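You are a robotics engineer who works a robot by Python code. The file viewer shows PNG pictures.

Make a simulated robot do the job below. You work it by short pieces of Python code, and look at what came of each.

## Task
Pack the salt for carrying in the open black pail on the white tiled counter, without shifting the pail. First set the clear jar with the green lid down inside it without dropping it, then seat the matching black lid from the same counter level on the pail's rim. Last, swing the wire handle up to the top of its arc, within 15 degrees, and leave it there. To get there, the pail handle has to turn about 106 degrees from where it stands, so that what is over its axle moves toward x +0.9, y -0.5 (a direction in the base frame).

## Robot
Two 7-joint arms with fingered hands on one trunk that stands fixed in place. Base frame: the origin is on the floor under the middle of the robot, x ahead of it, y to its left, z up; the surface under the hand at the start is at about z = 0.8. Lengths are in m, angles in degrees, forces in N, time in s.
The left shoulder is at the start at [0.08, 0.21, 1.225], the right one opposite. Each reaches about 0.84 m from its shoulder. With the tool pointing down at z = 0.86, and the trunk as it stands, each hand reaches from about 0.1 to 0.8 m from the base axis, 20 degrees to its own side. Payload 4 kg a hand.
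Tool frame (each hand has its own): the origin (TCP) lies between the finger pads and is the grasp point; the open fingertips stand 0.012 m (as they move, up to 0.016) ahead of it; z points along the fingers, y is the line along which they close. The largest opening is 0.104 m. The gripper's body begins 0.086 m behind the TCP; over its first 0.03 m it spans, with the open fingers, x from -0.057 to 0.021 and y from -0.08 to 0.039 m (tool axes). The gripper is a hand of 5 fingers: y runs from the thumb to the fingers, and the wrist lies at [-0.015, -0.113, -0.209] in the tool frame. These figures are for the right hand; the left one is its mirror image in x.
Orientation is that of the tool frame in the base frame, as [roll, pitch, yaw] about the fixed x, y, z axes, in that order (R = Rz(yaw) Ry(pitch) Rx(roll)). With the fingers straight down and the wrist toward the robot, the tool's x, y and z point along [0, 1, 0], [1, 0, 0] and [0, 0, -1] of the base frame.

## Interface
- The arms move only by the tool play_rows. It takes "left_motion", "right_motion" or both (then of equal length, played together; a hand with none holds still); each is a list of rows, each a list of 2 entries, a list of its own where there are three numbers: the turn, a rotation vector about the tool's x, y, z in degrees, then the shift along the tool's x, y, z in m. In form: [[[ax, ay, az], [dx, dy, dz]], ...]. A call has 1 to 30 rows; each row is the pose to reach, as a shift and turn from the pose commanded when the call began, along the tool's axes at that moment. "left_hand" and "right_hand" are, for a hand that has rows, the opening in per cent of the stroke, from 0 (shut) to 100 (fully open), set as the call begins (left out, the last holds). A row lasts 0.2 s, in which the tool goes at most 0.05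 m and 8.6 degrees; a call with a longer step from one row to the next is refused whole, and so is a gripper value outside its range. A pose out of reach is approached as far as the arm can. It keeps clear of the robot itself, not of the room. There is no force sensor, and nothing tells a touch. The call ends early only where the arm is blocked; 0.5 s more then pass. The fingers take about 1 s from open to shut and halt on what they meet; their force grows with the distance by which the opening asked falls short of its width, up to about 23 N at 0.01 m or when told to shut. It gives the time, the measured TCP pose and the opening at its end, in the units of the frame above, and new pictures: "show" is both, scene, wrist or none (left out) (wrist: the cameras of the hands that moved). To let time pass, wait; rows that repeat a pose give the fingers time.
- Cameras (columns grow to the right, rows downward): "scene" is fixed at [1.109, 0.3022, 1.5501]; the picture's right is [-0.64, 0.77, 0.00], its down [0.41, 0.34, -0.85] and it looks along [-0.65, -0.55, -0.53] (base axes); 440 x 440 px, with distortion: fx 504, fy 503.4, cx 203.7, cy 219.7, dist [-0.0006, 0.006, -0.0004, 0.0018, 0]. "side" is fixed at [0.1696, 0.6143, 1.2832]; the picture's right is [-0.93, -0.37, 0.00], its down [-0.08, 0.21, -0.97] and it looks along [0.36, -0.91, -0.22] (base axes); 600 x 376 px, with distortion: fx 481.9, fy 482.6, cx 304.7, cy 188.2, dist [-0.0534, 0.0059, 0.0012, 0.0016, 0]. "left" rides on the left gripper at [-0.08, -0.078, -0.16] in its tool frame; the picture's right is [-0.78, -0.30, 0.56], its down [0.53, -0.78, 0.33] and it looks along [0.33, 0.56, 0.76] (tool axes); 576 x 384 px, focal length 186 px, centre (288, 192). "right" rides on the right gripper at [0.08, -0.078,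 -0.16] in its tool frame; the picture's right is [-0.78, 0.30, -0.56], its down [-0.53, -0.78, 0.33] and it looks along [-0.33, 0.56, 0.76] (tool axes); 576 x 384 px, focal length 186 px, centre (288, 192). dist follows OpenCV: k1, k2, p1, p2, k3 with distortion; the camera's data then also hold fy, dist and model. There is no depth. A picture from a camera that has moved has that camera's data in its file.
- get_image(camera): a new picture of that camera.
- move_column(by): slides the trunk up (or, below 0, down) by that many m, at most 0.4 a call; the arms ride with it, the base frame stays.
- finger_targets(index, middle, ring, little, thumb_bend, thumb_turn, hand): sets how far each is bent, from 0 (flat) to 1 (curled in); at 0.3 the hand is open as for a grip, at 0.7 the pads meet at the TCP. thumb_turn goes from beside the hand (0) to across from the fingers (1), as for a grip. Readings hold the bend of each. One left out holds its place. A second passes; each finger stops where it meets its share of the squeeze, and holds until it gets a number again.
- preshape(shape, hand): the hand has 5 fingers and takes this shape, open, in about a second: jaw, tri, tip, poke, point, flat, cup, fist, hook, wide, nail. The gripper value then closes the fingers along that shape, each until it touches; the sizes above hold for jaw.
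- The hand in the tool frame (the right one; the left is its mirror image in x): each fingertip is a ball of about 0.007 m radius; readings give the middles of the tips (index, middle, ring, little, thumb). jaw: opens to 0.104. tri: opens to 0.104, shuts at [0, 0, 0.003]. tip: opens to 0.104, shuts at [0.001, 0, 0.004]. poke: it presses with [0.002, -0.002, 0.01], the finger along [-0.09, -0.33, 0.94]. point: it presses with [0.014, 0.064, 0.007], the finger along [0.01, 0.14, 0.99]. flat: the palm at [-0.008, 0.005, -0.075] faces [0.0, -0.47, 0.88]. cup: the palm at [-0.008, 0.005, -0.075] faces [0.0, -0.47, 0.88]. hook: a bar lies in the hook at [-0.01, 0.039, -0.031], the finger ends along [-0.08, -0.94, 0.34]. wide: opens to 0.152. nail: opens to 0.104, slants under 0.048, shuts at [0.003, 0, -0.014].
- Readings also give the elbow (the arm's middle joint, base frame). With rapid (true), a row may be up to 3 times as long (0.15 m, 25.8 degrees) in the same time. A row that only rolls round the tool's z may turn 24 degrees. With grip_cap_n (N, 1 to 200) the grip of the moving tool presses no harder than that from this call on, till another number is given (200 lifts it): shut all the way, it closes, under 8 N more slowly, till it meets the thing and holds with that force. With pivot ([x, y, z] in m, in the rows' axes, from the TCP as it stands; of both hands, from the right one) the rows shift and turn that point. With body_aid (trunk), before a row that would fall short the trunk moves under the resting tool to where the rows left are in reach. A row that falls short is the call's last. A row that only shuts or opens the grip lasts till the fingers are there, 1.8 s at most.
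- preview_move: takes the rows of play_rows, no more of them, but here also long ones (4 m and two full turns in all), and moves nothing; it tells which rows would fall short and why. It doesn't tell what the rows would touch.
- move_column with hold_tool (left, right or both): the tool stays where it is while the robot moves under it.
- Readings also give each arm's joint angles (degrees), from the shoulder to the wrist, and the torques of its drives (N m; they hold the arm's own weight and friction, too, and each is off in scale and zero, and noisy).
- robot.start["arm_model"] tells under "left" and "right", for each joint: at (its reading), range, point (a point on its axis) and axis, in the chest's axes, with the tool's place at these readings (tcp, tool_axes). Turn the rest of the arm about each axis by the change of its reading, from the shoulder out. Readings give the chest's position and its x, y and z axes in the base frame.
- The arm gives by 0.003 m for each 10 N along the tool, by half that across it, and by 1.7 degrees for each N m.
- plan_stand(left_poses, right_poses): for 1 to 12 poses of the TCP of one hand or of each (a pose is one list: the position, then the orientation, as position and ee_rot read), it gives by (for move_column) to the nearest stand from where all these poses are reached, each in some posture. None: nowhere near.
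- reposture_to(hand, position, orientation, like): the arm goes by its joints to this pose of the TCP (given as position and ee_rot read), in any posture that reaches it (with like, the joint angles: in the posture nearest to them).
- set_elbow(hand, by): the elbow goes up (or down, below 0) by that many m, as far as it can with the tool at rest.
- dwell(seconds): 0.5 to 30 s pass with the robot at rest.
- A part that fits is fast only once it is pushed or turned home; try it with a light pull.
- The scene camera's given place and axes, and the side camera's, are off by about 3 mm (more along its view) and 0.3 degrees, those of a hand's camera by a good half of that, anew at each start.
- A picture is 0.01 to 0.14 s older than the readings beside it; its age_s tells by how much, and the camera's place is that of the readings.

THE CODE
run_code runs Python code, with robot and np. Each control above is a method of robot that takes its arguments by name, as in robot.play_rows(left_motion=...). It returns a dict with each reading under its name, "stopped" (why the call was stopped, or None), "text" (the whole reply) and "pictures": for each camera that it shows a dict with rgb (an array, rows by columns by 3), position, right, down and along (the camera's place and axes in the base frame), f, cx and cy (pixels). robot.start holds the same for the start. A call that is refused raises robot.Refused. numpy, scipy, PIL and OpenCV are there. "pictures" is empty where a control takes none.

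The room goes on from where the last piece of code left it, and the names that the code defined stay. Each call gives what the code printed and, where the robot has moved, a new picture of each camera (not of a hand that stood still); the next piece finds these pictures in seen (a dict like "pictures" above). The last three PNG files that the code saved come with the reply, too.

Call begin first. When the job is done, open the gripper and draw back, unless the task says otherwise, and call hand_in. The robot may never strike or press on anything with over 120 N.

Request:
begin()

```text
The code runs in /workdir/runs/start0.
clock: 0.0
left_position: [0.5908, 0.0087, 1.2939]
left_ee_rot: [-179.7, 0.0, 90.0]
left_opening: 0.1036
left_shape: jaw
left_bend: [0.3, 0.3, 0.3, 0.3, 0.3, 0.97]
left_fingertips: [[-0.0068, 0.0586, 0.0034], [0.011, 0.0594, 0.0044], [0.0284, 0.0601, 0.0005], [0.0428, 0.0577, -0.0194], [-0.0002, -0.0585, 0.0021]]
left_joint angles: [-9.4, 100.1, -30.2, 53.7, 23.3, -113.3, 31.2]
left_joint torques: [0.42, 13.93, 1.82, 1.82, -0.5, 0.8, 0.14]
left_elbow: [0.3734, 0.1706, 1.2632]
right_position: [0.3956, -0.441, 1.2343]
right_ee_rot: [-179.9, 0.0, 90.0]
right_opening: 0.1037
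right_shape: jaw
right_bend: [0.3, 0.3, 0.3, 0.3, 0.3, 0.97]
right_fingertips: [[0.0067, 0.0581, 0.0031], [-0.0111, 0.0594, 0.0042], [-0.0279, 0.0588, -0.0003], [-0.0428, 0.0572, -0.0187], [0.0, -0.0585, 0.0022]]
right_joint angles: [75.3, 84.8, -27.8, 92.7, 76.9, -115.4, 5.5]
right_joint torques: [-0.08, 11.67, 2.24, 0.43, -0.23, 0.71, -0.11]
right_elbow: [0.1426, -0.5002, 1.179]
trunk travel left (down, up): [-0.6, 0.24]
chest position: [0.004, -0.0011, 1.2254]
chest axes: [[1.0, 0.0002, -0.0027], [-0.0002, 1.0, 0.0015], [0.0027, -0.0015, 1.0]]
at 0 s; pictures: scene, right, left, side
```

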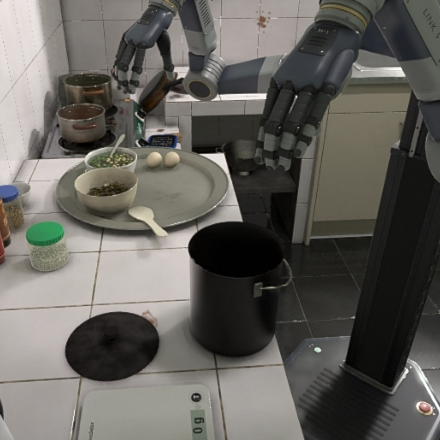

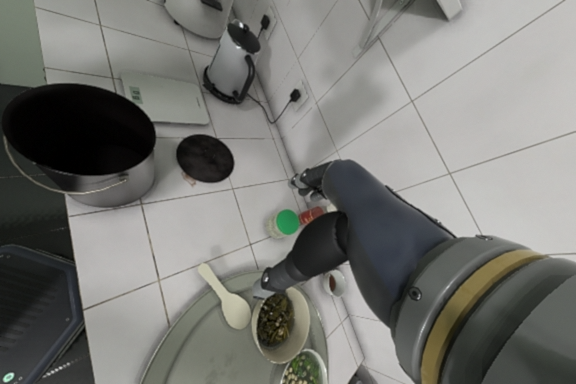

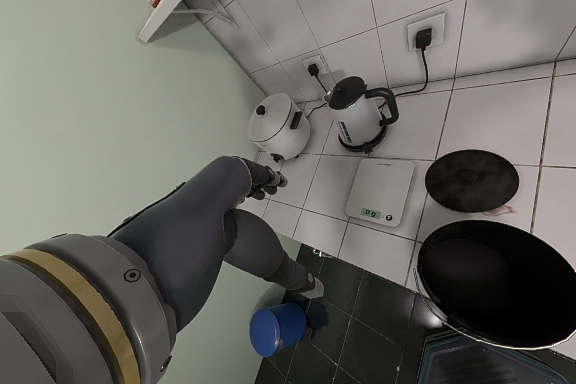

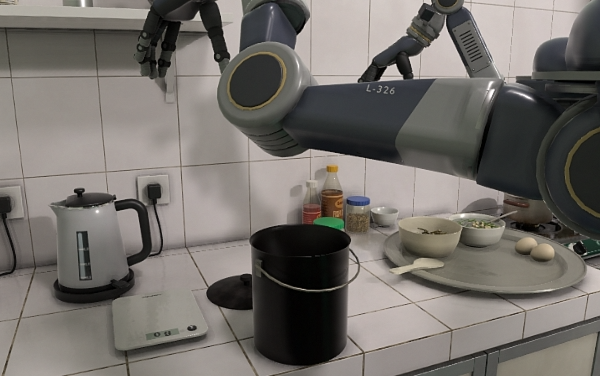

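```python
from PIL import Image
import cv2, json
S=robot.start
print(S.keys())
for k,p in S['pictures'].items():
    print(k,{a:(b if a!='rgb' else b.shape) for a,b in p.items()})
print(S['arm_model'])
def up(img,name,box=None,s=3):
    im=Image.fromarray(np.asarray(img).astype(np.uint8))
    if box: im=im.crop(box)
    im=im.resize((int(im.width*s),int(im.height*s)),Image.LANCZOS); im.save(name)
up(S['pictures']['scene']['rgb'],'a.png',(0,180,330,440),4)
up(S['pictures']['side']['rgb'],'b.png',(180,150,420,376),5)
up(S['pictures']['right']['rgb'],'c.png',(0,60,340,270),4)
```

```text
dict_keys(['stopped', 'text', 'clock', 'left_position', 'left_ee_rot', 'left_opening', 'left_shape', 'left_bend', 'left_fingertips', 'left_joint angles', 'left_joint torques', 'left_elbow', 'right_position', 'right_ee_rot', 'right_opening', 'right_shape', 'right_bend', 'right_fingertips', 'right_joint angles', 'right_joint torques', 'right_elbow', 'trunk travel left (down, up)', 'chest position', 'chest axes', 'pictures', 'arm_model'])
scene {'position': array([1.109 , 0.3022, 1.5501]), 'right': array([-0.6429,  0.766 ,  0.    ]), 'down': array([ 0.4063,  0.341 , -0.8477]), 'along': array([-0.6493, -0.545 , -0.5305]), 'f': 504.0, 'cx': 203.7, 'cy': 219.7, 'fy': 503.4, 'dist': array([-0.0006,  0.006 , -0.0004,  0.0018,  0.    ]), 'model': 'radial', 'age_s': 0.108, 'rgb': (440, 440, 3)}
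right {'position': array([ 0.3169, -0.3624,  1.3956]), 'right': array([ 0.2982, -0.7763,  0.5553]), 'down': array([-0.7776, -0.535 , -0.3303]), 'along': array([ 0.5536, -0.3334, -0.7632]), 'f': 186.3, 'cx': 288.0, 'cy': 192.0, 'age_s': 0.047, 'rgb': (384, 576, 3)}
left {'position': array([ 0.5142, -0.0719,  1.4531]), 'right': array([-0.2961, -0.7756, -0.5575]), 'down': array([-0.7779,  0.5344, -0.3305]), 'along': array([ 0.5543,  0.3359, -0.7615]), 'f': 186.3, 'cx': 288.0, 'cy': 192.0, 'age_s': 0.026, 'rgb': (384, 576, 3)}
side {'position': array([0.1696, 0.6143, 1.2832]), 'right': array([-0.9287, -0.3707,  0.    ]), 'down': array([-0.0829,  0.2077, -0.9747]), 'along': array([ 0.3614, -0.9052, -0.2236]), 'f': 481.9, 'cx': 304.7, 'cy': 188.2, 'fy': 482.6, 'dist': array([-0.0534,  0.0059,  0.0012,  0.0016,  0.    ]), 'model': 'radial', 'age_s': 0.104, 'rgb': (376, 600, 3)}
{'left': {'at': [-9.38, 100.11, -30.25, 53.75, 23.32, -113.34, 31.25], 'range': [[-107.0, 107.0], [-66.0, 124.0], [-147.0, 147.0], [2.0, 147.0], [-164.0, 164.0], [-115.0, 115.0], [-172.0, 172.0]], 'point': [[0.0766, 0.212, 0.07], [0.0768, 0.2119, 0.0], [0.1641, 0.1975, 0.016], [0.3727, 0.1732, 0.0365], [0.3912, 0.1247, 0.1197], [0.4699, 0.0279, 0.2811], [0.5122, 0.0278, 0.2254]], 'axis': [[-0.0027, 0.0015, 1.0], [-0.163, -0.9866, 0.0011], [-0.9708, 0.1602, -0.1784], [-0.0522, -0.8675, -0.4948], [-0.3853, 0.4746, -0.7914], [-0.4127, -0.8557, -0.3122], [-0.6051, 0.0014, 0.7961]], 'slides': [False, False, False, False, False, False, False], 'tcp': [0.5842, 0.0125, 0.0724], 'tool_axes': [[-0.0004, 1.0, -0.002], [1.0, 0.0004, 0.0041], [0.0041, -0.002, -1.0]]}, 'right': {'at': [75.35, 84.77, -27.83, 92.75, 76.92, -115.38, 5.47], 'range': [[-107.0, 107.0], [-66.0, 124.0], [-147.0, 147.0], [2.0, 147.0], [-164.0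, 164.0], [-115.0, 115.0], [-172.0, 172.0]], 'point': [[0.0766, -0.208, 0.0706], [0.0767, -0.2081, 0.0006], [0.0994, -0.2949, -0.0074], [0.143, -0.498, -0.0437], [0.1814, -0.4704, 0.0422], [0.2746, -0.4525, 0.2228], [0.317, -0.4526, 0.167]], 'axis': [[0.0027, -0.0015, -1.0], [-0.9675, -0.2529, -0.0022], [0.2521, -0.9636, -0.0889], [-0.846, -0.2641, 0.4631], [0.4571, 0.0877, 0.8851], [0.0758, -0.9953, 0.0594], [0.6047, -0.0015, -0.7964]], 'slides': [False, False, False, False, False, False, False], 'tcp': [0.3889, -0.4379, 0.0139], 'tool_axes': [[0.0001, 1.0, -0.0017], [1.0, -0.0001, 0.0036], [0.0036, -0.0017, -1.0]]}}
at 0 s; pictures: a.png, b.png, c.png
```

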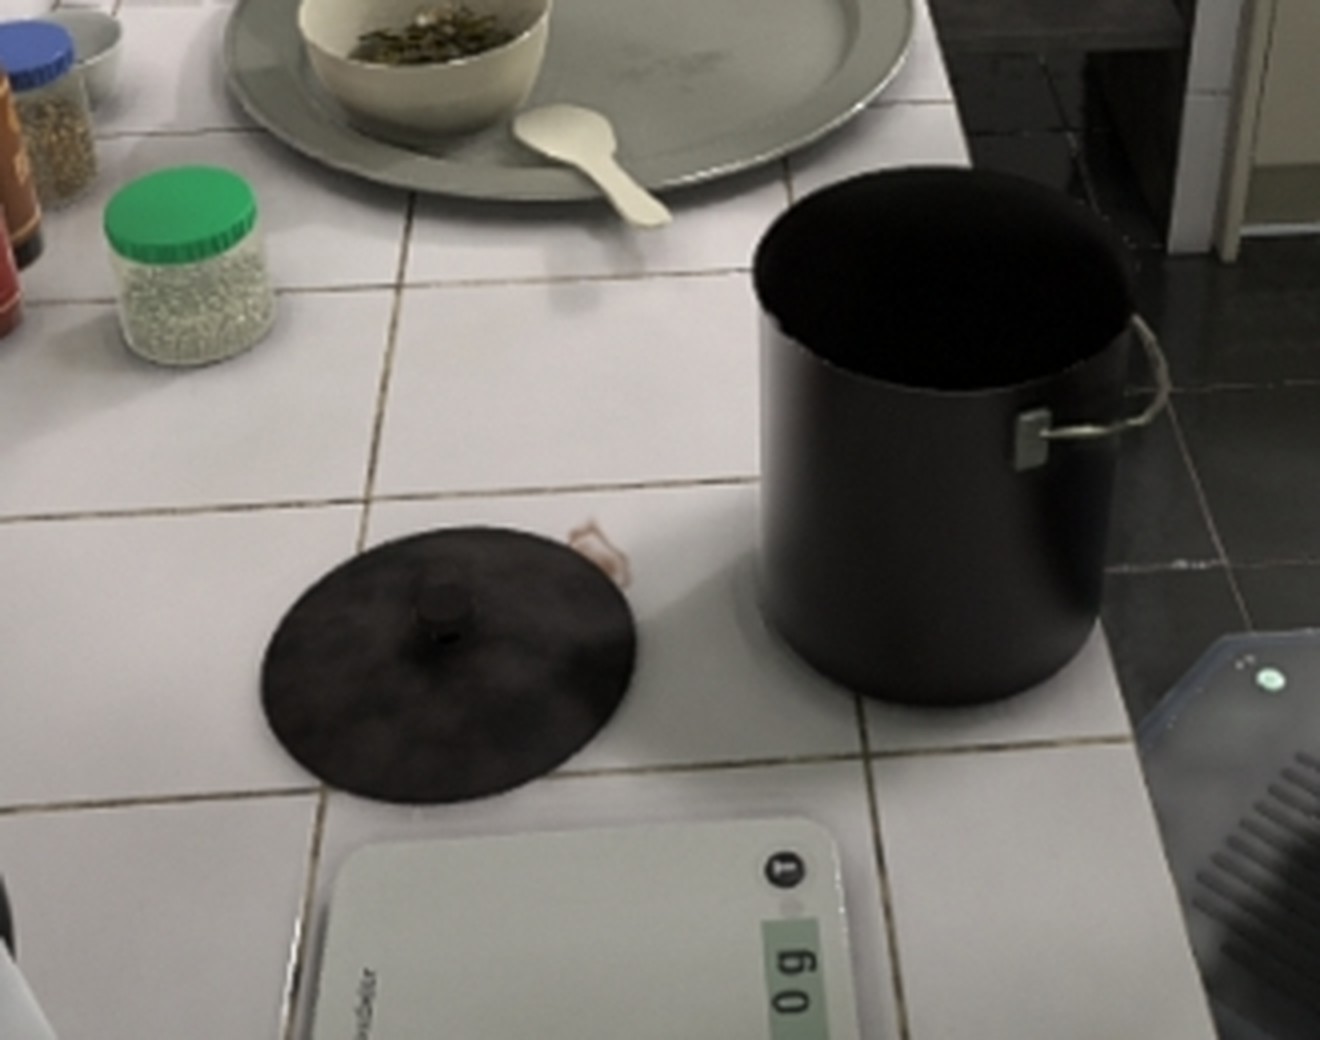

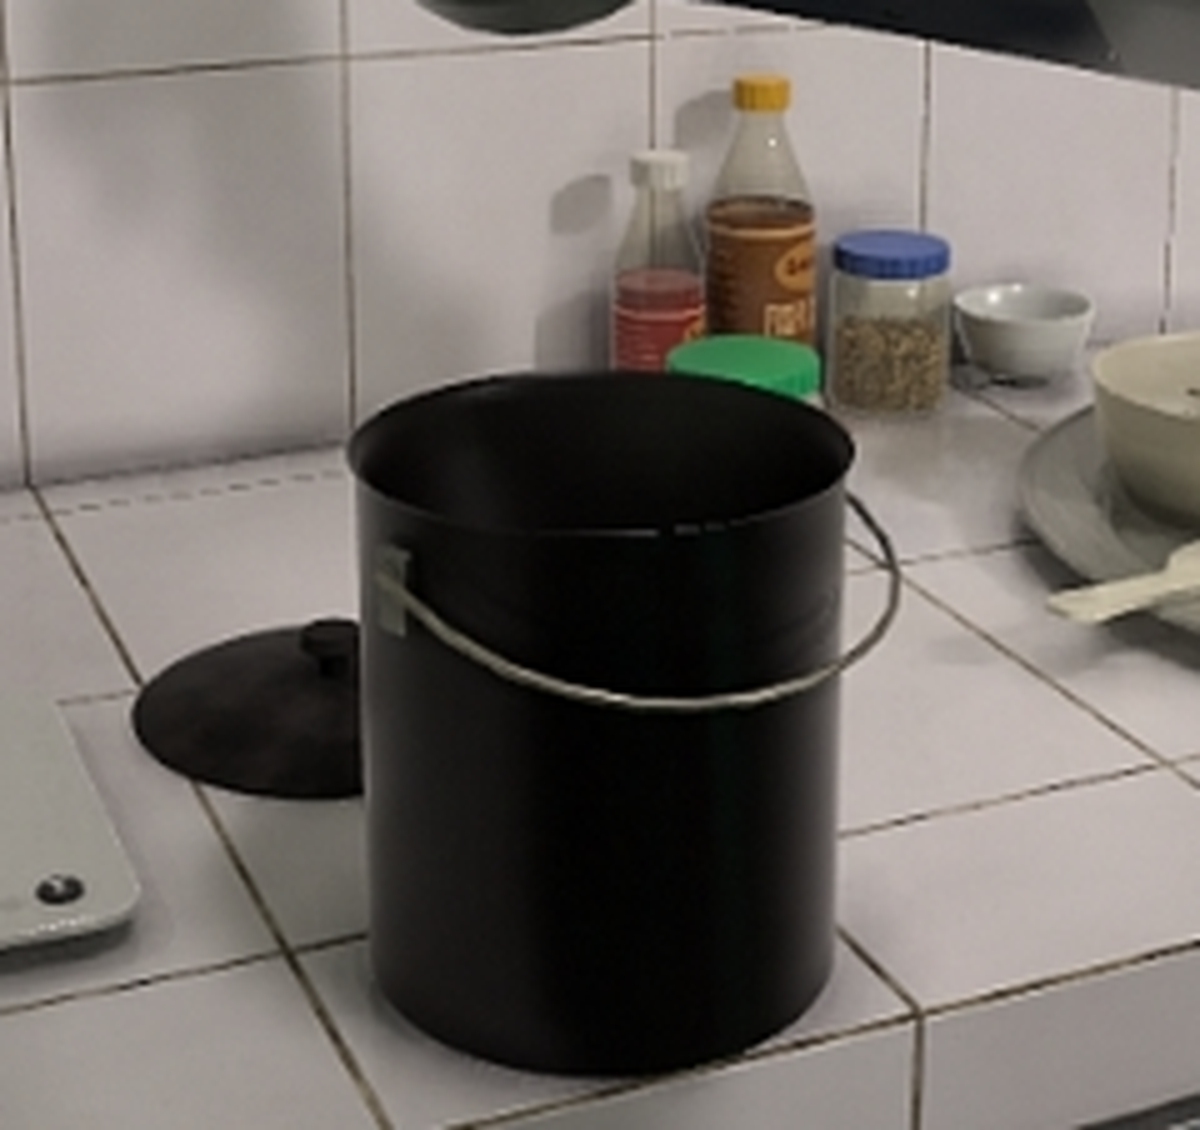

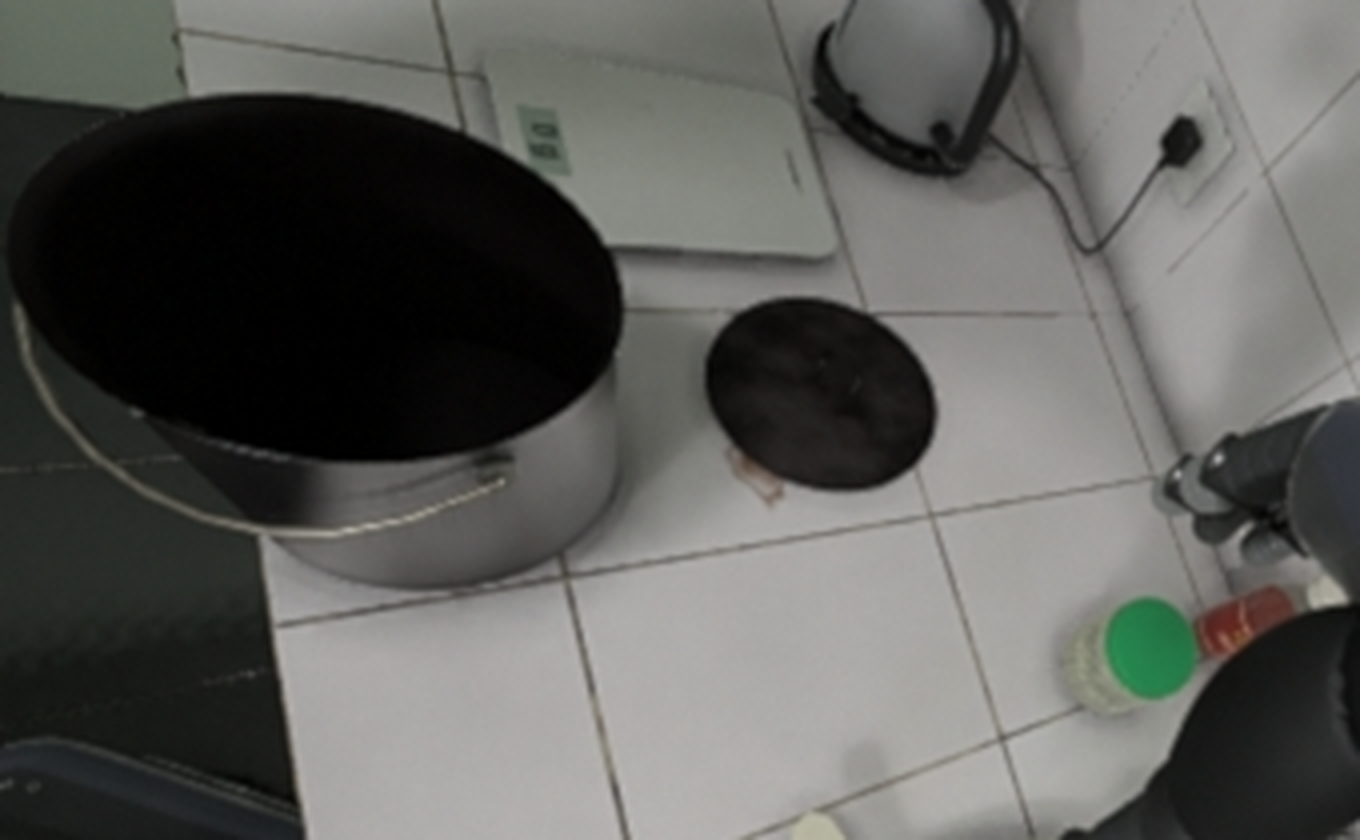

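```python
from scipy.spatial.transform import Rotation as Rot
from scipy.optimize import least_squares
P0=S['pictures']
def proj(p,X):
    X=np.atleast_2d(np.asarray(X,float))-p['position']
    x=X@p['right'];y=X@p['down'];z=X@p['along']
    u=x/z;v=y/z
    if 'dist' in p:
        k1,k2,p1,p2,k3=p['dist'];r2=u*u+v*v
        d=1+k1*r2+k2*r2**2+k3*r2**3
        u,v=u*d+2*p1*u*v+p2*(r2+2*u*u), v*d+p1*(r2+2*v*v)+2*p2*u*v
    return np.stack([p['cx']+p['f']*u,p['cy']+p.get('fy',p['f'])*v],1)
def ray(p,uv):
    K=np.array([[p['f'],0,p['cx']],[0,p.get('fy',p['f']),p['cy']],[0,0,1]])
    n=cv2.undistortPoints(np.array([[uv]],float),K,np.array(p.get('dist',np.zeros(5)),float))[0,0]
    d=n[0]*p['right']+n[1]*p['down']+p['along']
    return np.array(p['position']),d/np.linalg.norm(d)
def onz(p,uv,z):
    o,d=ray(p,uv);return o+d*(z-o[2])/d[2]
def tri(*a):
    A=np.zeros((3,3));b=np.zeros(3);R=[]
    for p,uv in a:
        o,d=ray(p,uv);M=np.eye(3)-np.outer(d,d);A+=M;b+=M@o;R.append((o,M))
    X=np.linalg.solve(A,b);return X,[round(float(np.linalg.norm(M@(X-o))),4) for o,M in R]
# pixel from crop coords (pixel index convention)
def cp(box,s,x,y): return (box[0]+x/s-0.5,box[1]+y/s-0.5)
A=lambda x,y:cp((0,180),4,x,y)
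B=lambda x,y:cp((180,150),5,x,y)
C=lambda x,y:cp((0,60),4,x,y)
print('jar top',tri((P0['scene'],A(181,206)),(P0['side'],B(743,356)),(P0['right'],C(1150,648))))
print('knob top',tri((P0['scene'],A(444,603)),(P0['side'],B(330,630))))
print('lug',tri((P0['scene'],A(1035,435)),(P0['side'],B(392,590))))
print('tile',tri((P0['scene'],A(366,499)),(P0['right'],C(932,516))))
print('tile',tri((P0['scene'],A(400,286)),(P0['right'],C(1003,738))))
print('tile',tri((P0['scene'],A(866,755)),(P0['side'],B(288,952))))
print('tile',tri((P0['scene'],A(324,791)),(P0['right'],C(866,311)),(P0['side'],B(145,690))))
up(P0['left']['rgb'],'a.png',(380,120,576,384),5)
```

```text
jar top (array([ 0.58774526, -0.62150064,  0.89145501]), [0.006, 0.0041, 0.0064])
knob top (array([ 0.67755645, -0.29647017,  0.84343538]), [0.0038, 0.0038])
lug (array([ 0.52288439, -0.06385277,  0.97516901]), [0.0039, 0.0039])
tile (array([ 0.62518609, -0.42334404,  0.80629613]), [0.0027, 0.0027])
tile (array([ 0.48544663, -0.56123943,  0.80979402]), [0.0022, 0.0022])
tile (array([ 0.59089113, -0.10133905,  0.80362689]), [0.0035, 0.0035])
tile (array([ 0.76837387, -0.27992078,  0.80316379]), [0.0039, 0.0025, 0.0032])
at 0 s; pictures: a.png
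```

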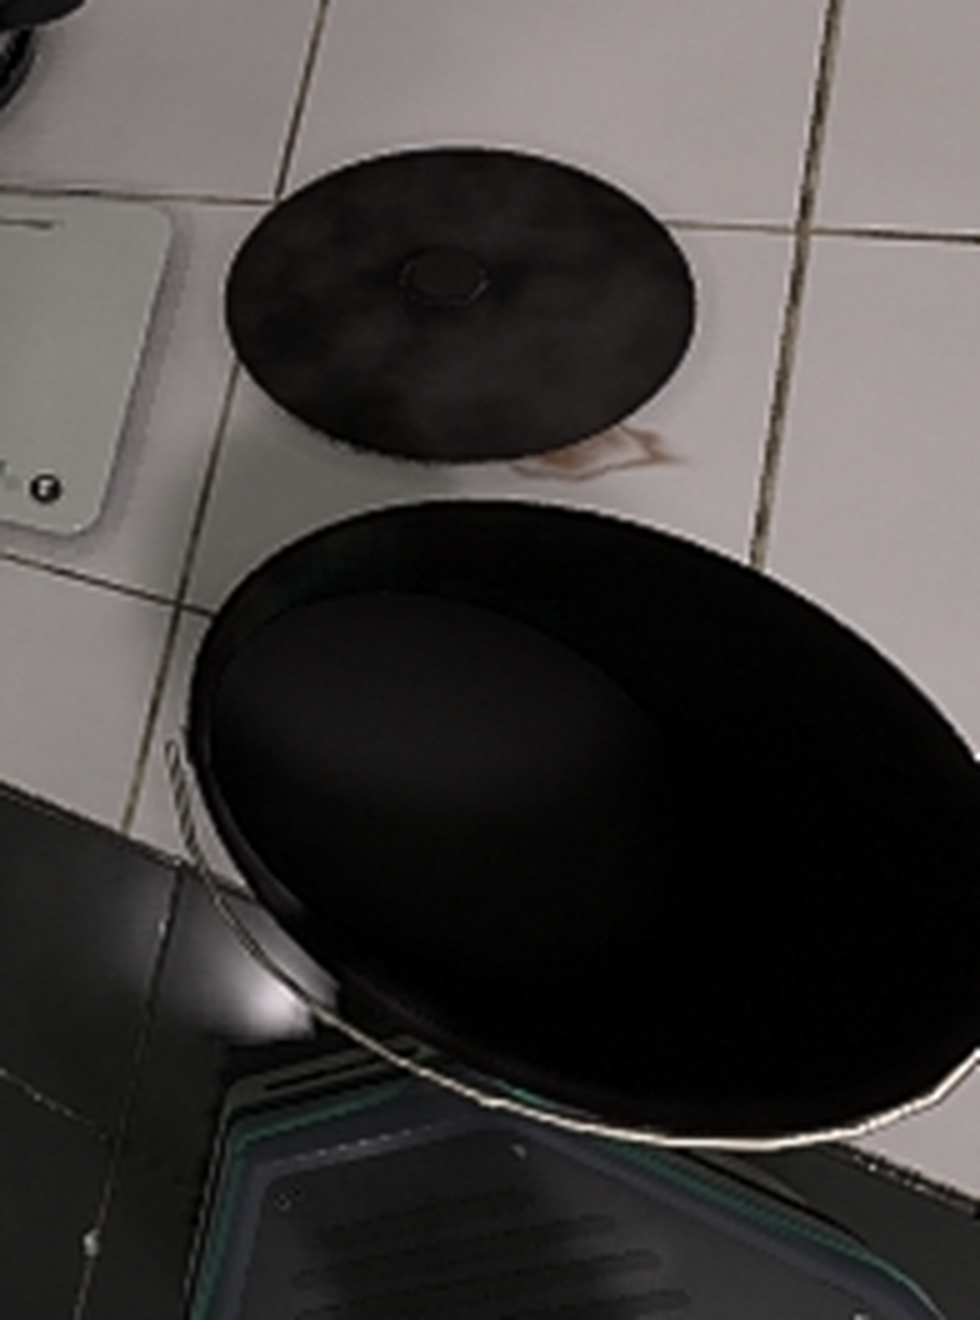

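```python
D=lambda x,y:cp((380,120),5,x,y)
def fitc(obs,x0,fixz=None):
    def res(q):
        r=[]
        for p,pts in obs:
            for uv in pts:
                X=onz(p,uv,q[2] if fixz is None else fixz); r.append(np.hypot(X[0]-q[0],X[1]-q[1])-q[3])
        return np.array(r)
    s=least_squares(res,x0);return s.x.round(4),np.abs(s.fun).max().round(4),s.fun.std().round(4)
rim=[(P0['scene'],[A(*a) for a in [(753,268),(790,207),(850,177),(930,166),(1020,180),(1090,222),(1135,290),(1090,362),(1020,387),(950,392),(860,375),(790,335)]]),
(P0['side'],[B(*a) for a in [(347,452),(400,404),(500,377),(600,370),(700,378),(800,405),(856,450),(800,505),(700,531),(600,536),(500,531),(400,505)]]),
(P0['right'],[C(*a) for a in [(7,250),(60,150),(150,104),(260,93),(400,113),(520,165),(600,240),(624,305),(590,385),(500,440),(390,461),(250,450),(140,412),(50,340)]]),
(P0['left'],[D(*a) for a in [(188,720),(230,595),(330,525),(480,499),(620,517),(760,570),(900,672),(975,760),(300,960),(230,850)]])]
print('rim',fitc(rim,[.48,-.15,1.0,.09]))
for o in rim: print(fitc([o],[.48,-.15,1.0,.09],1.0))
lid=[(P0['scene'],[A(*a) for a in [(261,680),(300,597),(380,542),(470,526),(570,548),(625,600),(636,645),(600,725),(520,783),(420,803),(320,777)]]),
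(P0['side'],[B(*a) for a in [(133,715),(160,668),(230,636),(160,762),(230,790),(320,799)]]),
(P0['right'],[C(*a) for a in [(705,375),(735,318),(800,296),(880,320),(936,405),(910,468),(845,490),(760,465)]]),
(P0['left'],[D(*a) for a in [(225,298),(280,197),(370,157),(460,146),(570,163),(660,220),(696,305),(650,397),(560,448),(460,462),(340,440),(260,383)]])]
print('lid',fitc(lid,[.68,-.3,.81,.09]))
for o in lid: print(fitc([o],[.68,-.3,.81,.09],.808))
print('knob',tri((P0['scene'],A(444,603)),(P0['side'],B(330,630)),(P0['left'],D(444,276))))
cap=[(P0['scene'],[A(*a) for a in [(105,215),(130,182),(190,166),(240,177),(257,202),(230,234),(175,247),(125,238)]]),
(P0['side'],[B(*a) for a in [(667,357),(700,340),(745,335),(790,341),(819,357),(790,370)]]),
(P0['right'],[C(*a) for a in [(1105,645),(1120,610),(1150,598),(1185,618),(1196,655),(1180,690),(1152,698),(1120,680)]])]
print('cap',fitc(cap,[.59,-.62,.89,.04]))
for o in cap: print(fitc([o],[.59,-.62,.89,.04],.89))
bot=[(P0['scene'],[A(*a) for a in [(765,620),(810,672),(870,698),(940,706),(1020,690),(1080,650)]]),
(P0['side'],[B(*a) for a in [(380,1000),(450,1050),(530,1070),(600,1074),(700,1063),(800,1020)]]),
(P0['right'],[C(*a) for a in [(290,552),(350,578),(430,588),(520,572),(590,525)]])]
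print('bot',fitc(bot,[.48,-.15,.8,.09]))
print('jarbot',fitc([(P0['scene'],[A(*a) for a in [(122,330),(145,355),(190,365),(240,353),(272,320)]])],[.59,-.62,.8,.04],.803))
```

```text
rim (array([ 0.4792, -0.1479,  1.0026,  0.0902]), np.float64(0.008), np.float64(0.0034))
(array([ 0.4726, -0.1543,  1.0078,  0.0906]), np.float64(0.0054), np.float64(0.0023))
(array([ 0.4853, -0.151 ,  0.9957,  0.0912]), np.float64(0.002), np.float64(0.0009))
(array([ 0.4795, -0.1468,  2.1229,  0.0891]), np.float64(0.0014), np.float64(0.0007))
(array([ 0.4816, -0.1468,  1.    ,  0.0918]), np.float64(0.0021), np.float64(0.001))
lid (array([ 0.6764, -0.299 ,  0.8059,  0.0931]), np.float64(0.0086), np.float64(0.0041))
(array([ 0.674 , -0.3025,  0.8079,  0.0927]), np.float64(0.0016), np.float64(0.0008))
(array([ 0.6706, -0.2931,  0.8272,  0.0984]), np.float64(0.001), np.float64(0.0006))
(array([ 0.6721, -0.2978,  0.814 ,  0.0898]), np.float64(0.0012), np.float64(0.0006))
(array([ 0.6797, -0.2975,  0.8097,  0.0924]), np.float64(0.0017), np.float64(0.0007))
knob (array([ 0.67745484, -0.29551452,  0.84370852]), [0.0042, 0.0035, 0.0008])
cap (array([ 0.5859, -0.6233,  0.8918,  0.0426]), np.float64(0.0117), np.float64(0.0056))
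(array([ 0.5835, -0.6338,  0.8888,  0.0444]), np.float64(0.0028), np.float64(0.0018))
(array([ 0.5929, -0.623 ,  0.8894,  0.0405]), np.float64(0.0027), np.float64(0.0021))
(array([ 0.5841, -0.6203,  0.89  ,  0.0437]), np.float64(0.0025), np.float64(0.0015))
bot (array([ 0.4795, -0.1477,  0.8036,  0.0859]), np.float64(0.0074), np.float64(0.0034))
jarbot (array([ 0.5834, -0.6389,  0.8   ,  0.0456]), np.float64(0.0022), np.float64(0.0014))
at 0 s; pictures: none, as the robot has not moved
```

```python
np.set_printoptions(precision=4,suppress=True)
print('wall',onz(P0['side'],B(30,487),.803),onz(P0['side'],B(350,445),.803),onz(P0['side'],B(1170,340),.803))
print('red cap',tri((P0['side'],B(660,155)),(P0['right'],C(1335,590))))
print('red base',onz(P0['scene'],A(0,335),.803),'oil',onz(P0['scene'],A(20,262),.803))
print('blue top',tri((P0['side'],B(891,243)),(P0['scene'],A(20,45))))
print('bowl',tri((P0['side'],(430,224)),(P0['scene'],(105,183))))
print('shelf',tri((P0['side'],(233,23)),(P0['left'],(139,40))))
hpts=[(P0['side'],[B(*a) for a in [(410,603),(470,648),(550,685),(650,704),(750,700),(830,668),(885,620),(897,575),(880,530),(852,497)]]),
(P0['scene'],[A(*a) for a in [(1050,434),(1100,431),(1145,420),(1166,390),(1158,350),(1137,318)]]),
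(P0['right'],[C(*a) for a in [(503,482),(420,515),(330,533),(250,530),(170,503),(100,460),(50,405),(22,335)]]),
(P0['left'],[D(*a) for a in [(170,748),(210,880),(280,980),(400,1060),(500,1103),(620,1135),(760,1145),(860,1128),(940,1095)]])]
def hcurve(q,t):
    cx,cy,cz,psi,th,a,b=q
    ax=np.array([np.cos(psi),np.sin(psi),0]);d=np.array([np.sin(psi),-np.cos(psi),0])
    u=np.cos(th)*np.array([0,0,1.])+np.sin(th)*d
    return np.array([cx,cy,cz])+a*np.cos(t)[:,None]*ax+b*np.sin(t)[:,None]*u
def hres(q,obs):
    c=hcurve(q,np.linspace(0,np.pi,600));r=[]
    for p,pts in obs:
        for uv in pts:
            o,d=ray(p,uv);v=c-o;r.append(np.min(np.linalg.norm(np.cross(v,d),axis=1)))
    return np.array(r)
s=least_squares(lambda q:np.r_[hres(q,hpts),(q[0]-.48),(q[1]+.148),(q[2]-.975)],[.48,-.148,.975,1.1,-1.85,.097,.11],diff_step=1e-3);print(s.x,np.degrees(s.x[3:5]),s.fun.std())

st=dict(S)
def Rm(e): return Rot.from_euler('xyz',e,degrees=True).as_matrix()
def eul(R): return Rot.from_matrix(R).as_euler('xyz',degrees=True)
def pose(h): return np.array(st[h+'_position']),Rm(st[h+'_ee_rot'])
def upd(r):
    st.update({k:v for k,v in r.items() if k!='pictures'})
    if r.get('stopped'): print('STOPPED',r['stopped'])
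    return r
def Rd(yaw,tilt=0,side=0):
    return Rm([180,0,yaw])@Rot.from_rotvec([tilt,0,0],degrees=True).as_matrix()@Rot.from_rotvec([0,side,0],degrees=True).as_matrix()
def rel(h,poses):
    p0,R0=pose(h)
    return [[Rot.from_matrix(R0.T@R).as_rotvec(degrees=True).tolist(),(R0.T@(np.array(p)-p0)).tolist()] for p,R in poses]
def line(p0,R0,p,R,step=.03,ast=6,ease=True):
    p=np.array(p,float);rv=Rot.from_matrix(R0.T@R).as_rotvec()
    n=max(1,int(np.ceil(max(np.linalg.norm(p-p0)/step,np.degrees(np.linalg.norm(rv))/ast))))
    ts=np.arange(1,n+1)/n
    if ease and n>=2:
        w=np.r_[.35,.7,np.ones(n-2),.7,.35];w=np.r_[w[:2],np.ones(max(0,n-2)),w[-2:]];ts=np.cumsum(w)/w.sum()
    return [(p0+(p-p0)*t,R0@Rot.from_rotvec(rv*t).as_matrix()) for t in ts]
def play(h,poses,grip=None,show=None,**kw):
    for i in range(0,len(poses),30):
        a={h+'_motion':rel(h,poses[i:i+30])}
        if grip is not None and i==0: a[h+'_hand']=grip
        if show and i+30>=len(poses): a['show']=show
        r=upd(robot.play_rows(**a,**kw))
        if r.get('stopped'): break
    return r
def go(h,p,R=None,step=.03,ast=6,**kw):
    p0,R0=pose(h)
    r=play(h,line(p0,R0,p,R0 if R is None else R,step,ast),**kw)
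    rep(h);return r
def rep(h): print(h,st[h+'_position'],st[h+'_ee_rot'],'open',st[h+'_opening'],'J',st[h+'_joint angles'],'t',st['clock'])
def prev(h,poses): print(robot.preview_move(**{h+'_motion':rel(h,poses)})['text'])
prev('right',[([.585,-.622,1.08],Rd(51)),([.585,-.622,.875],Rd(51)),([.585,-.622,1.13],Rd(51)),([.48,-.148,1.13],Rd(90)),([.48,-.148,.88],Rd(90))])
```

```text
wall [ 0.9856 -0.4897  0.803 ] [ 0.8476 -0.6271  0.803 ] [ 0.4181 -1.0435  0.803 ]
red cap (array([ 0.6796, -0.7238,  0.9774]), [0.0023, 0.0023])
red base [ 0.6723 -0.7201  0.803 ] oil [ 0.6213 -0.7812  0.803 ]
blue top (array([ 0.5631, -0.8333,  0.914 ]), [0.0055, 0.0055])
bowl (array([ 0.3227, -0.7219,  0.8828]), [0.0006, 0.0006])
shelf (array([ 0.5599, -0.0604,  1.4092]), [0.0428, 0.0428])
[ 0.4786 -0.1466  0.9778  1.087  -1.8617  0.1004  0.1098] [  62.2811 -106.6649] 0.0014150964903667136
every row is in reach
right fingertips at the last pose, as now bent (base frame): [[0.537, -0.141, 0.879], [0.538, -0.158, 0.878], [0.538, -0.175, 0.882], [0.536, -0.19, 0.901], [0.42, -0.147, 0.88]]
at 0 s; pictures: scene, side
```

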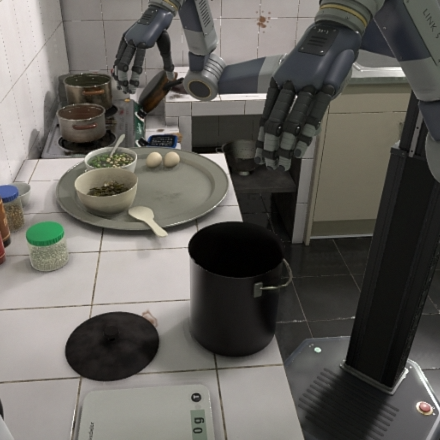

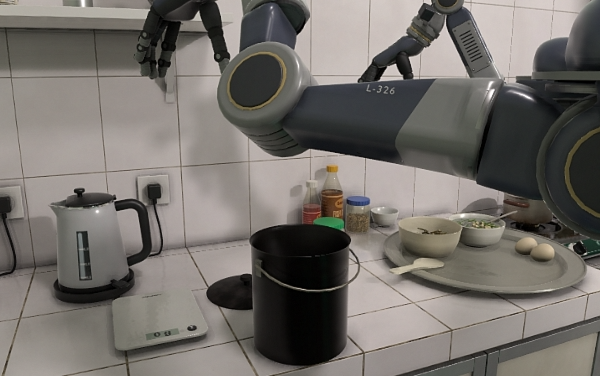

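```python
go('left',[.56,.17,1.32])
r=go('right',[.53,-.43,1.06],Rd(70),show='both')
P1=r['pictures']
up(P1['side']['rgb'],'a.png',(200,40,460,300),4)
up(P1['scene']['rgb'],'b.png',(0,40,260,300),4)
```

```text
left [0.5587, 0.1709, 1.3208] [-179.7, 0.0, 90.0] open 0.1036 J [22.6, 105.1, -37.0, 68.0, 54.4, -115.2, 29.8] t 2.8
right [0.5286, -0.431, 1.0622] [-179.9, 0.0, 70.2] open 0.1037 J [68.8, 72.1, -59.6, 91.5, 51.4, -86.9, 27.8] t 6.0
Traceback (most recent call last):
  File "code5", line 5, in <module>
    up(P1['side']['rgb'],'a.png',(200,40,460,300),4)
       ~~^^^^^^^^
KeyError: 'side'
at 6 s; pictures: scene, right, left, side
```

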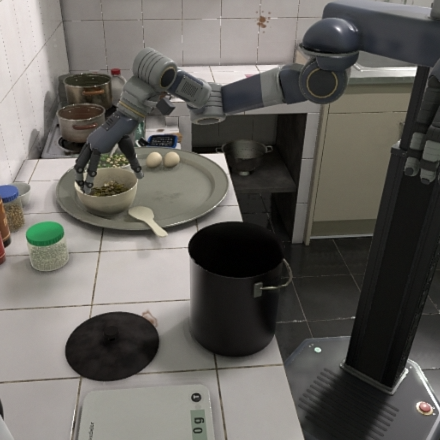

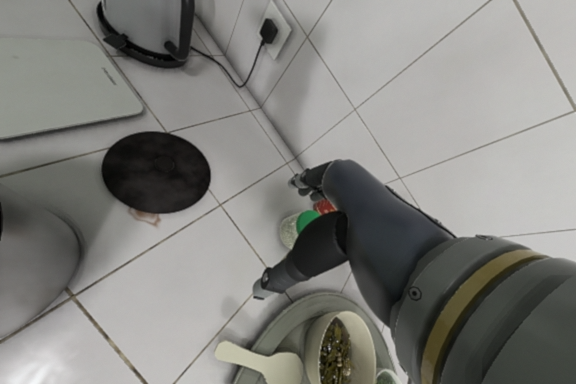

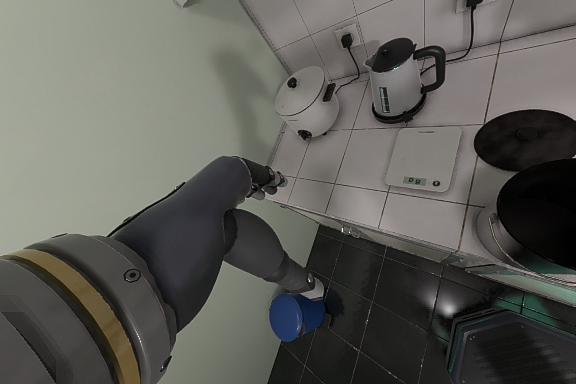

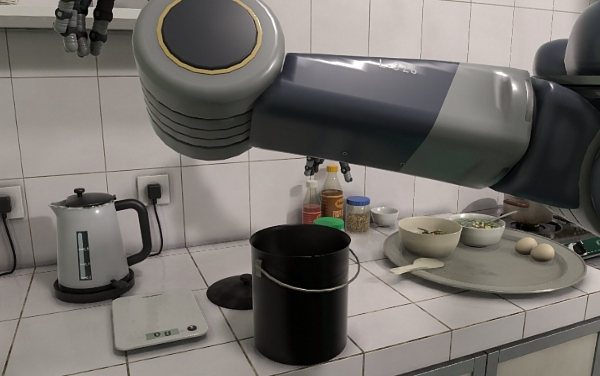

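```python
def pics(*cams):
    out={}
    for c in cams:
        r=robot.get_image(camera=c); out.update(r['pictures'])
    return out
P1=dict(seen)
prev('left',[([.36,.32,1.15],Rd(90)),([.30,.32,.78],Rd(90))])
go('left',[.36,.32,1.15],Rd(90),step=.04)
go('left',[.30,.32,.78],Rd(90),step=.04)
print(st['left_elbow'])
P1=pics('scene','side','right')
up(P1['side']['rgb'],'a.png',(230,20,490,280),4)
up(P1['scene']['rgb'],'b.png',(0,30,260,290),4)
```

```text
every row is in reach
left fingertips at the last pose, as now bent (base frame): [[0.361, 0.314, 0.776], [0.362, 0.331, 0.775], [0.362, 0.348, 0.779], [0.359, 0.363, 0.798], [0.244, 0.32, 0.776]]
left [0.3606, 0.3191, 1.1491] [179.9, -0.2, 90.0] open 0.1036 J [89.3, 86.1, -48.2, 123.8, 89.4, -95.7, 31.8] t 9.2
left [0.3007, 0.3187, 0.7794] [179.7, 0.2, 90.0] open 0.1038 J [88.3, -26.6, -24.2, 115.3, 24.5, -76.8, -70.4] t 12.4
[0.0682, 0.0599, 0.9632]
at 12 s; pictures: scene, left, side, a.png, b.png
```

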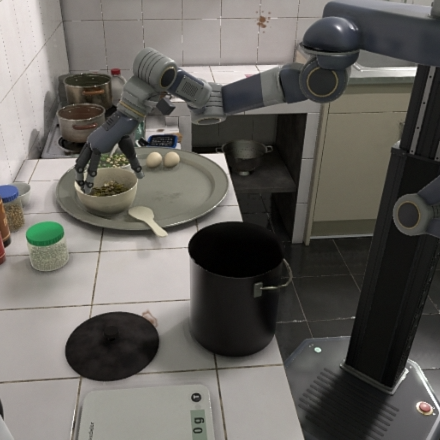

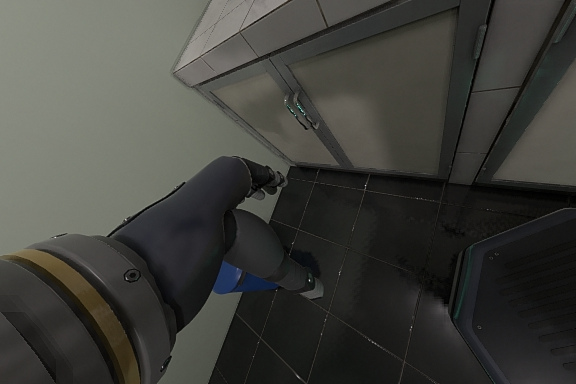

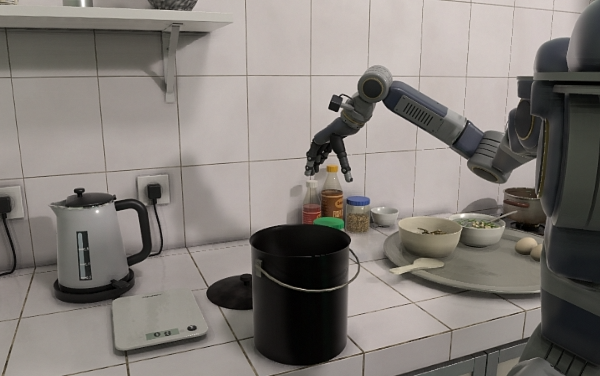

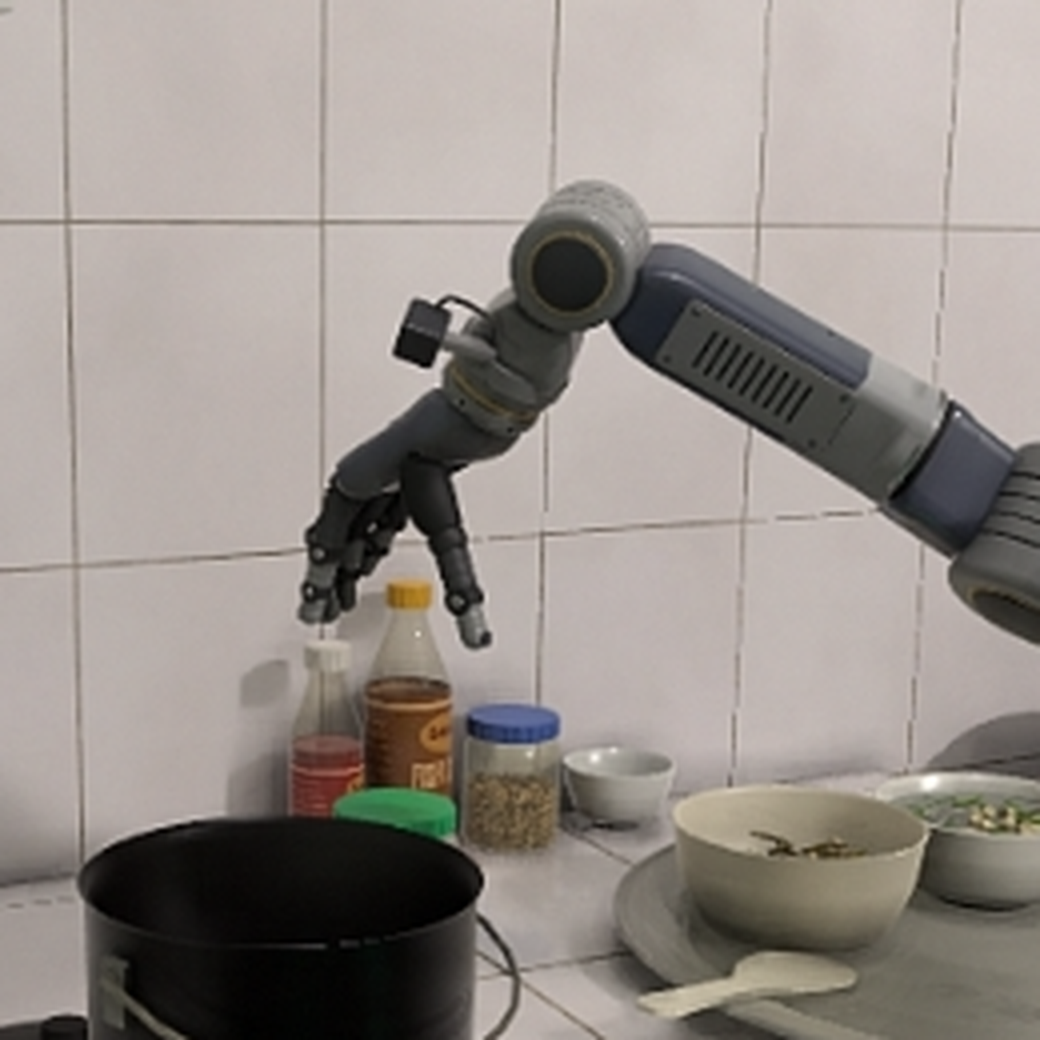

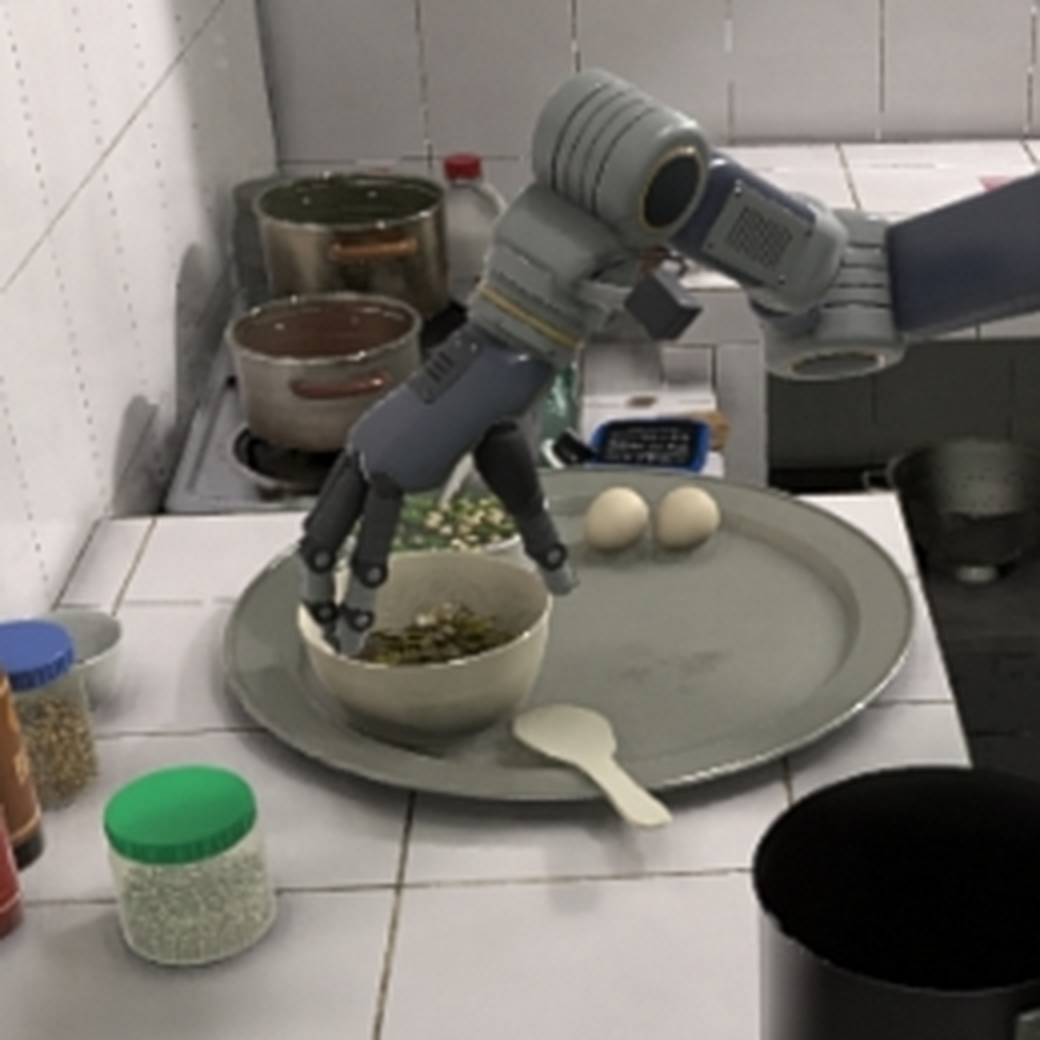

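```python
from PIL import ImageDraw
print(st['right_elbow'])
T1=pose('right');F1=np.array(st['right_fingertips'])
go('right',[.49,-.27,1.10],Rd(110));print(st['right_elbow'])
P2=pics('scene','side','right');T2=pose('right');F2=np.array(st['right_fingertips'])
def ov(p,name,box,s,pts=(),lines=(),gam=1):
    a=np.asarray(p['rgb']).astype(float)
    a=(255*(a/255)**gam).astype(np.uint8)
    im=Image.fromarray(a).crop(box);im=im.resize((int(im.width*s),int(im.height*s)),Image.LANCZOS);d=ImageDraw.Draw(im)
    f=lambda X:(proj(p,X)+.5-np.array(box[:2]))*s
    for L,c in lines: d.line([tuple(a) for a in f(L)],fill=c,width=1)
    for X,c in pts:
        for u,v in f(X): d.ellipse([u-3,v-3,u+3,v+3],outline=c,fill=c)
    im.save(name)
def tw(T,X): return T[0]+np.atleast_2d(X)@T[1].T
def around(p,X,w,h=None):
    h=h or w;u,v=proj(p,X)[0];return (int(u-w),int(v-h),int(u+w),int(v+h))
def circ(c,r,n=73):
    t=np.linspace(0,2*np.pi,n);return np.array(c)+r*np.c_[np.cos(t),np.sin(t),0*t]
g=[(tw(T2,[[-.01,y,.02],[-.01,y,-.2]]),'red' if abs(y)<1e-6 else 'yellow') for y in np.arange(-.14,.101,.02)]+[(tw(T2,[[-.01,-.14,z],[-.01,.1,z]]),'red' if abs(z)<1e-6 or abs(z+.12)<1e-6 else 'yellow') for z in np.arange(-.2,.021,.02)]
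bx=around(P2['side'],tw(T2,[0,-.02,-.09]),75)
ov(P2['side'],'a.png',bx,7,[(tw(T2,F2),'cyan')],g)
bx2=around(P2['scene'],tw(T2,[0,-.02,-.09]),90)
ov(P2['scene'],'b.png',bx2,6,[(tw(T2,F2),'cyan')])
ov(P2['right'],'c.png',(200,130,400,330),5,[(tw(T2,F2),'cyan')])
print(bx,bx2)
```

```text
[0.1653, -0.4776, 1.1234]
right [0.4898, -0.2677, 1.1002] [-179.9, 0.3, 109.7] open 0.1037 J [61.8, 72.9, -55.5, 104.6, 70.7, -90.6, 11.1] t 14.6
[0.199, -0.4669, 1.1262]
(255, 51, 405, 201) (96, 47, 276, 227)
at 15 s; pictures: scene, right, side, a.png, b.png, c.png
```

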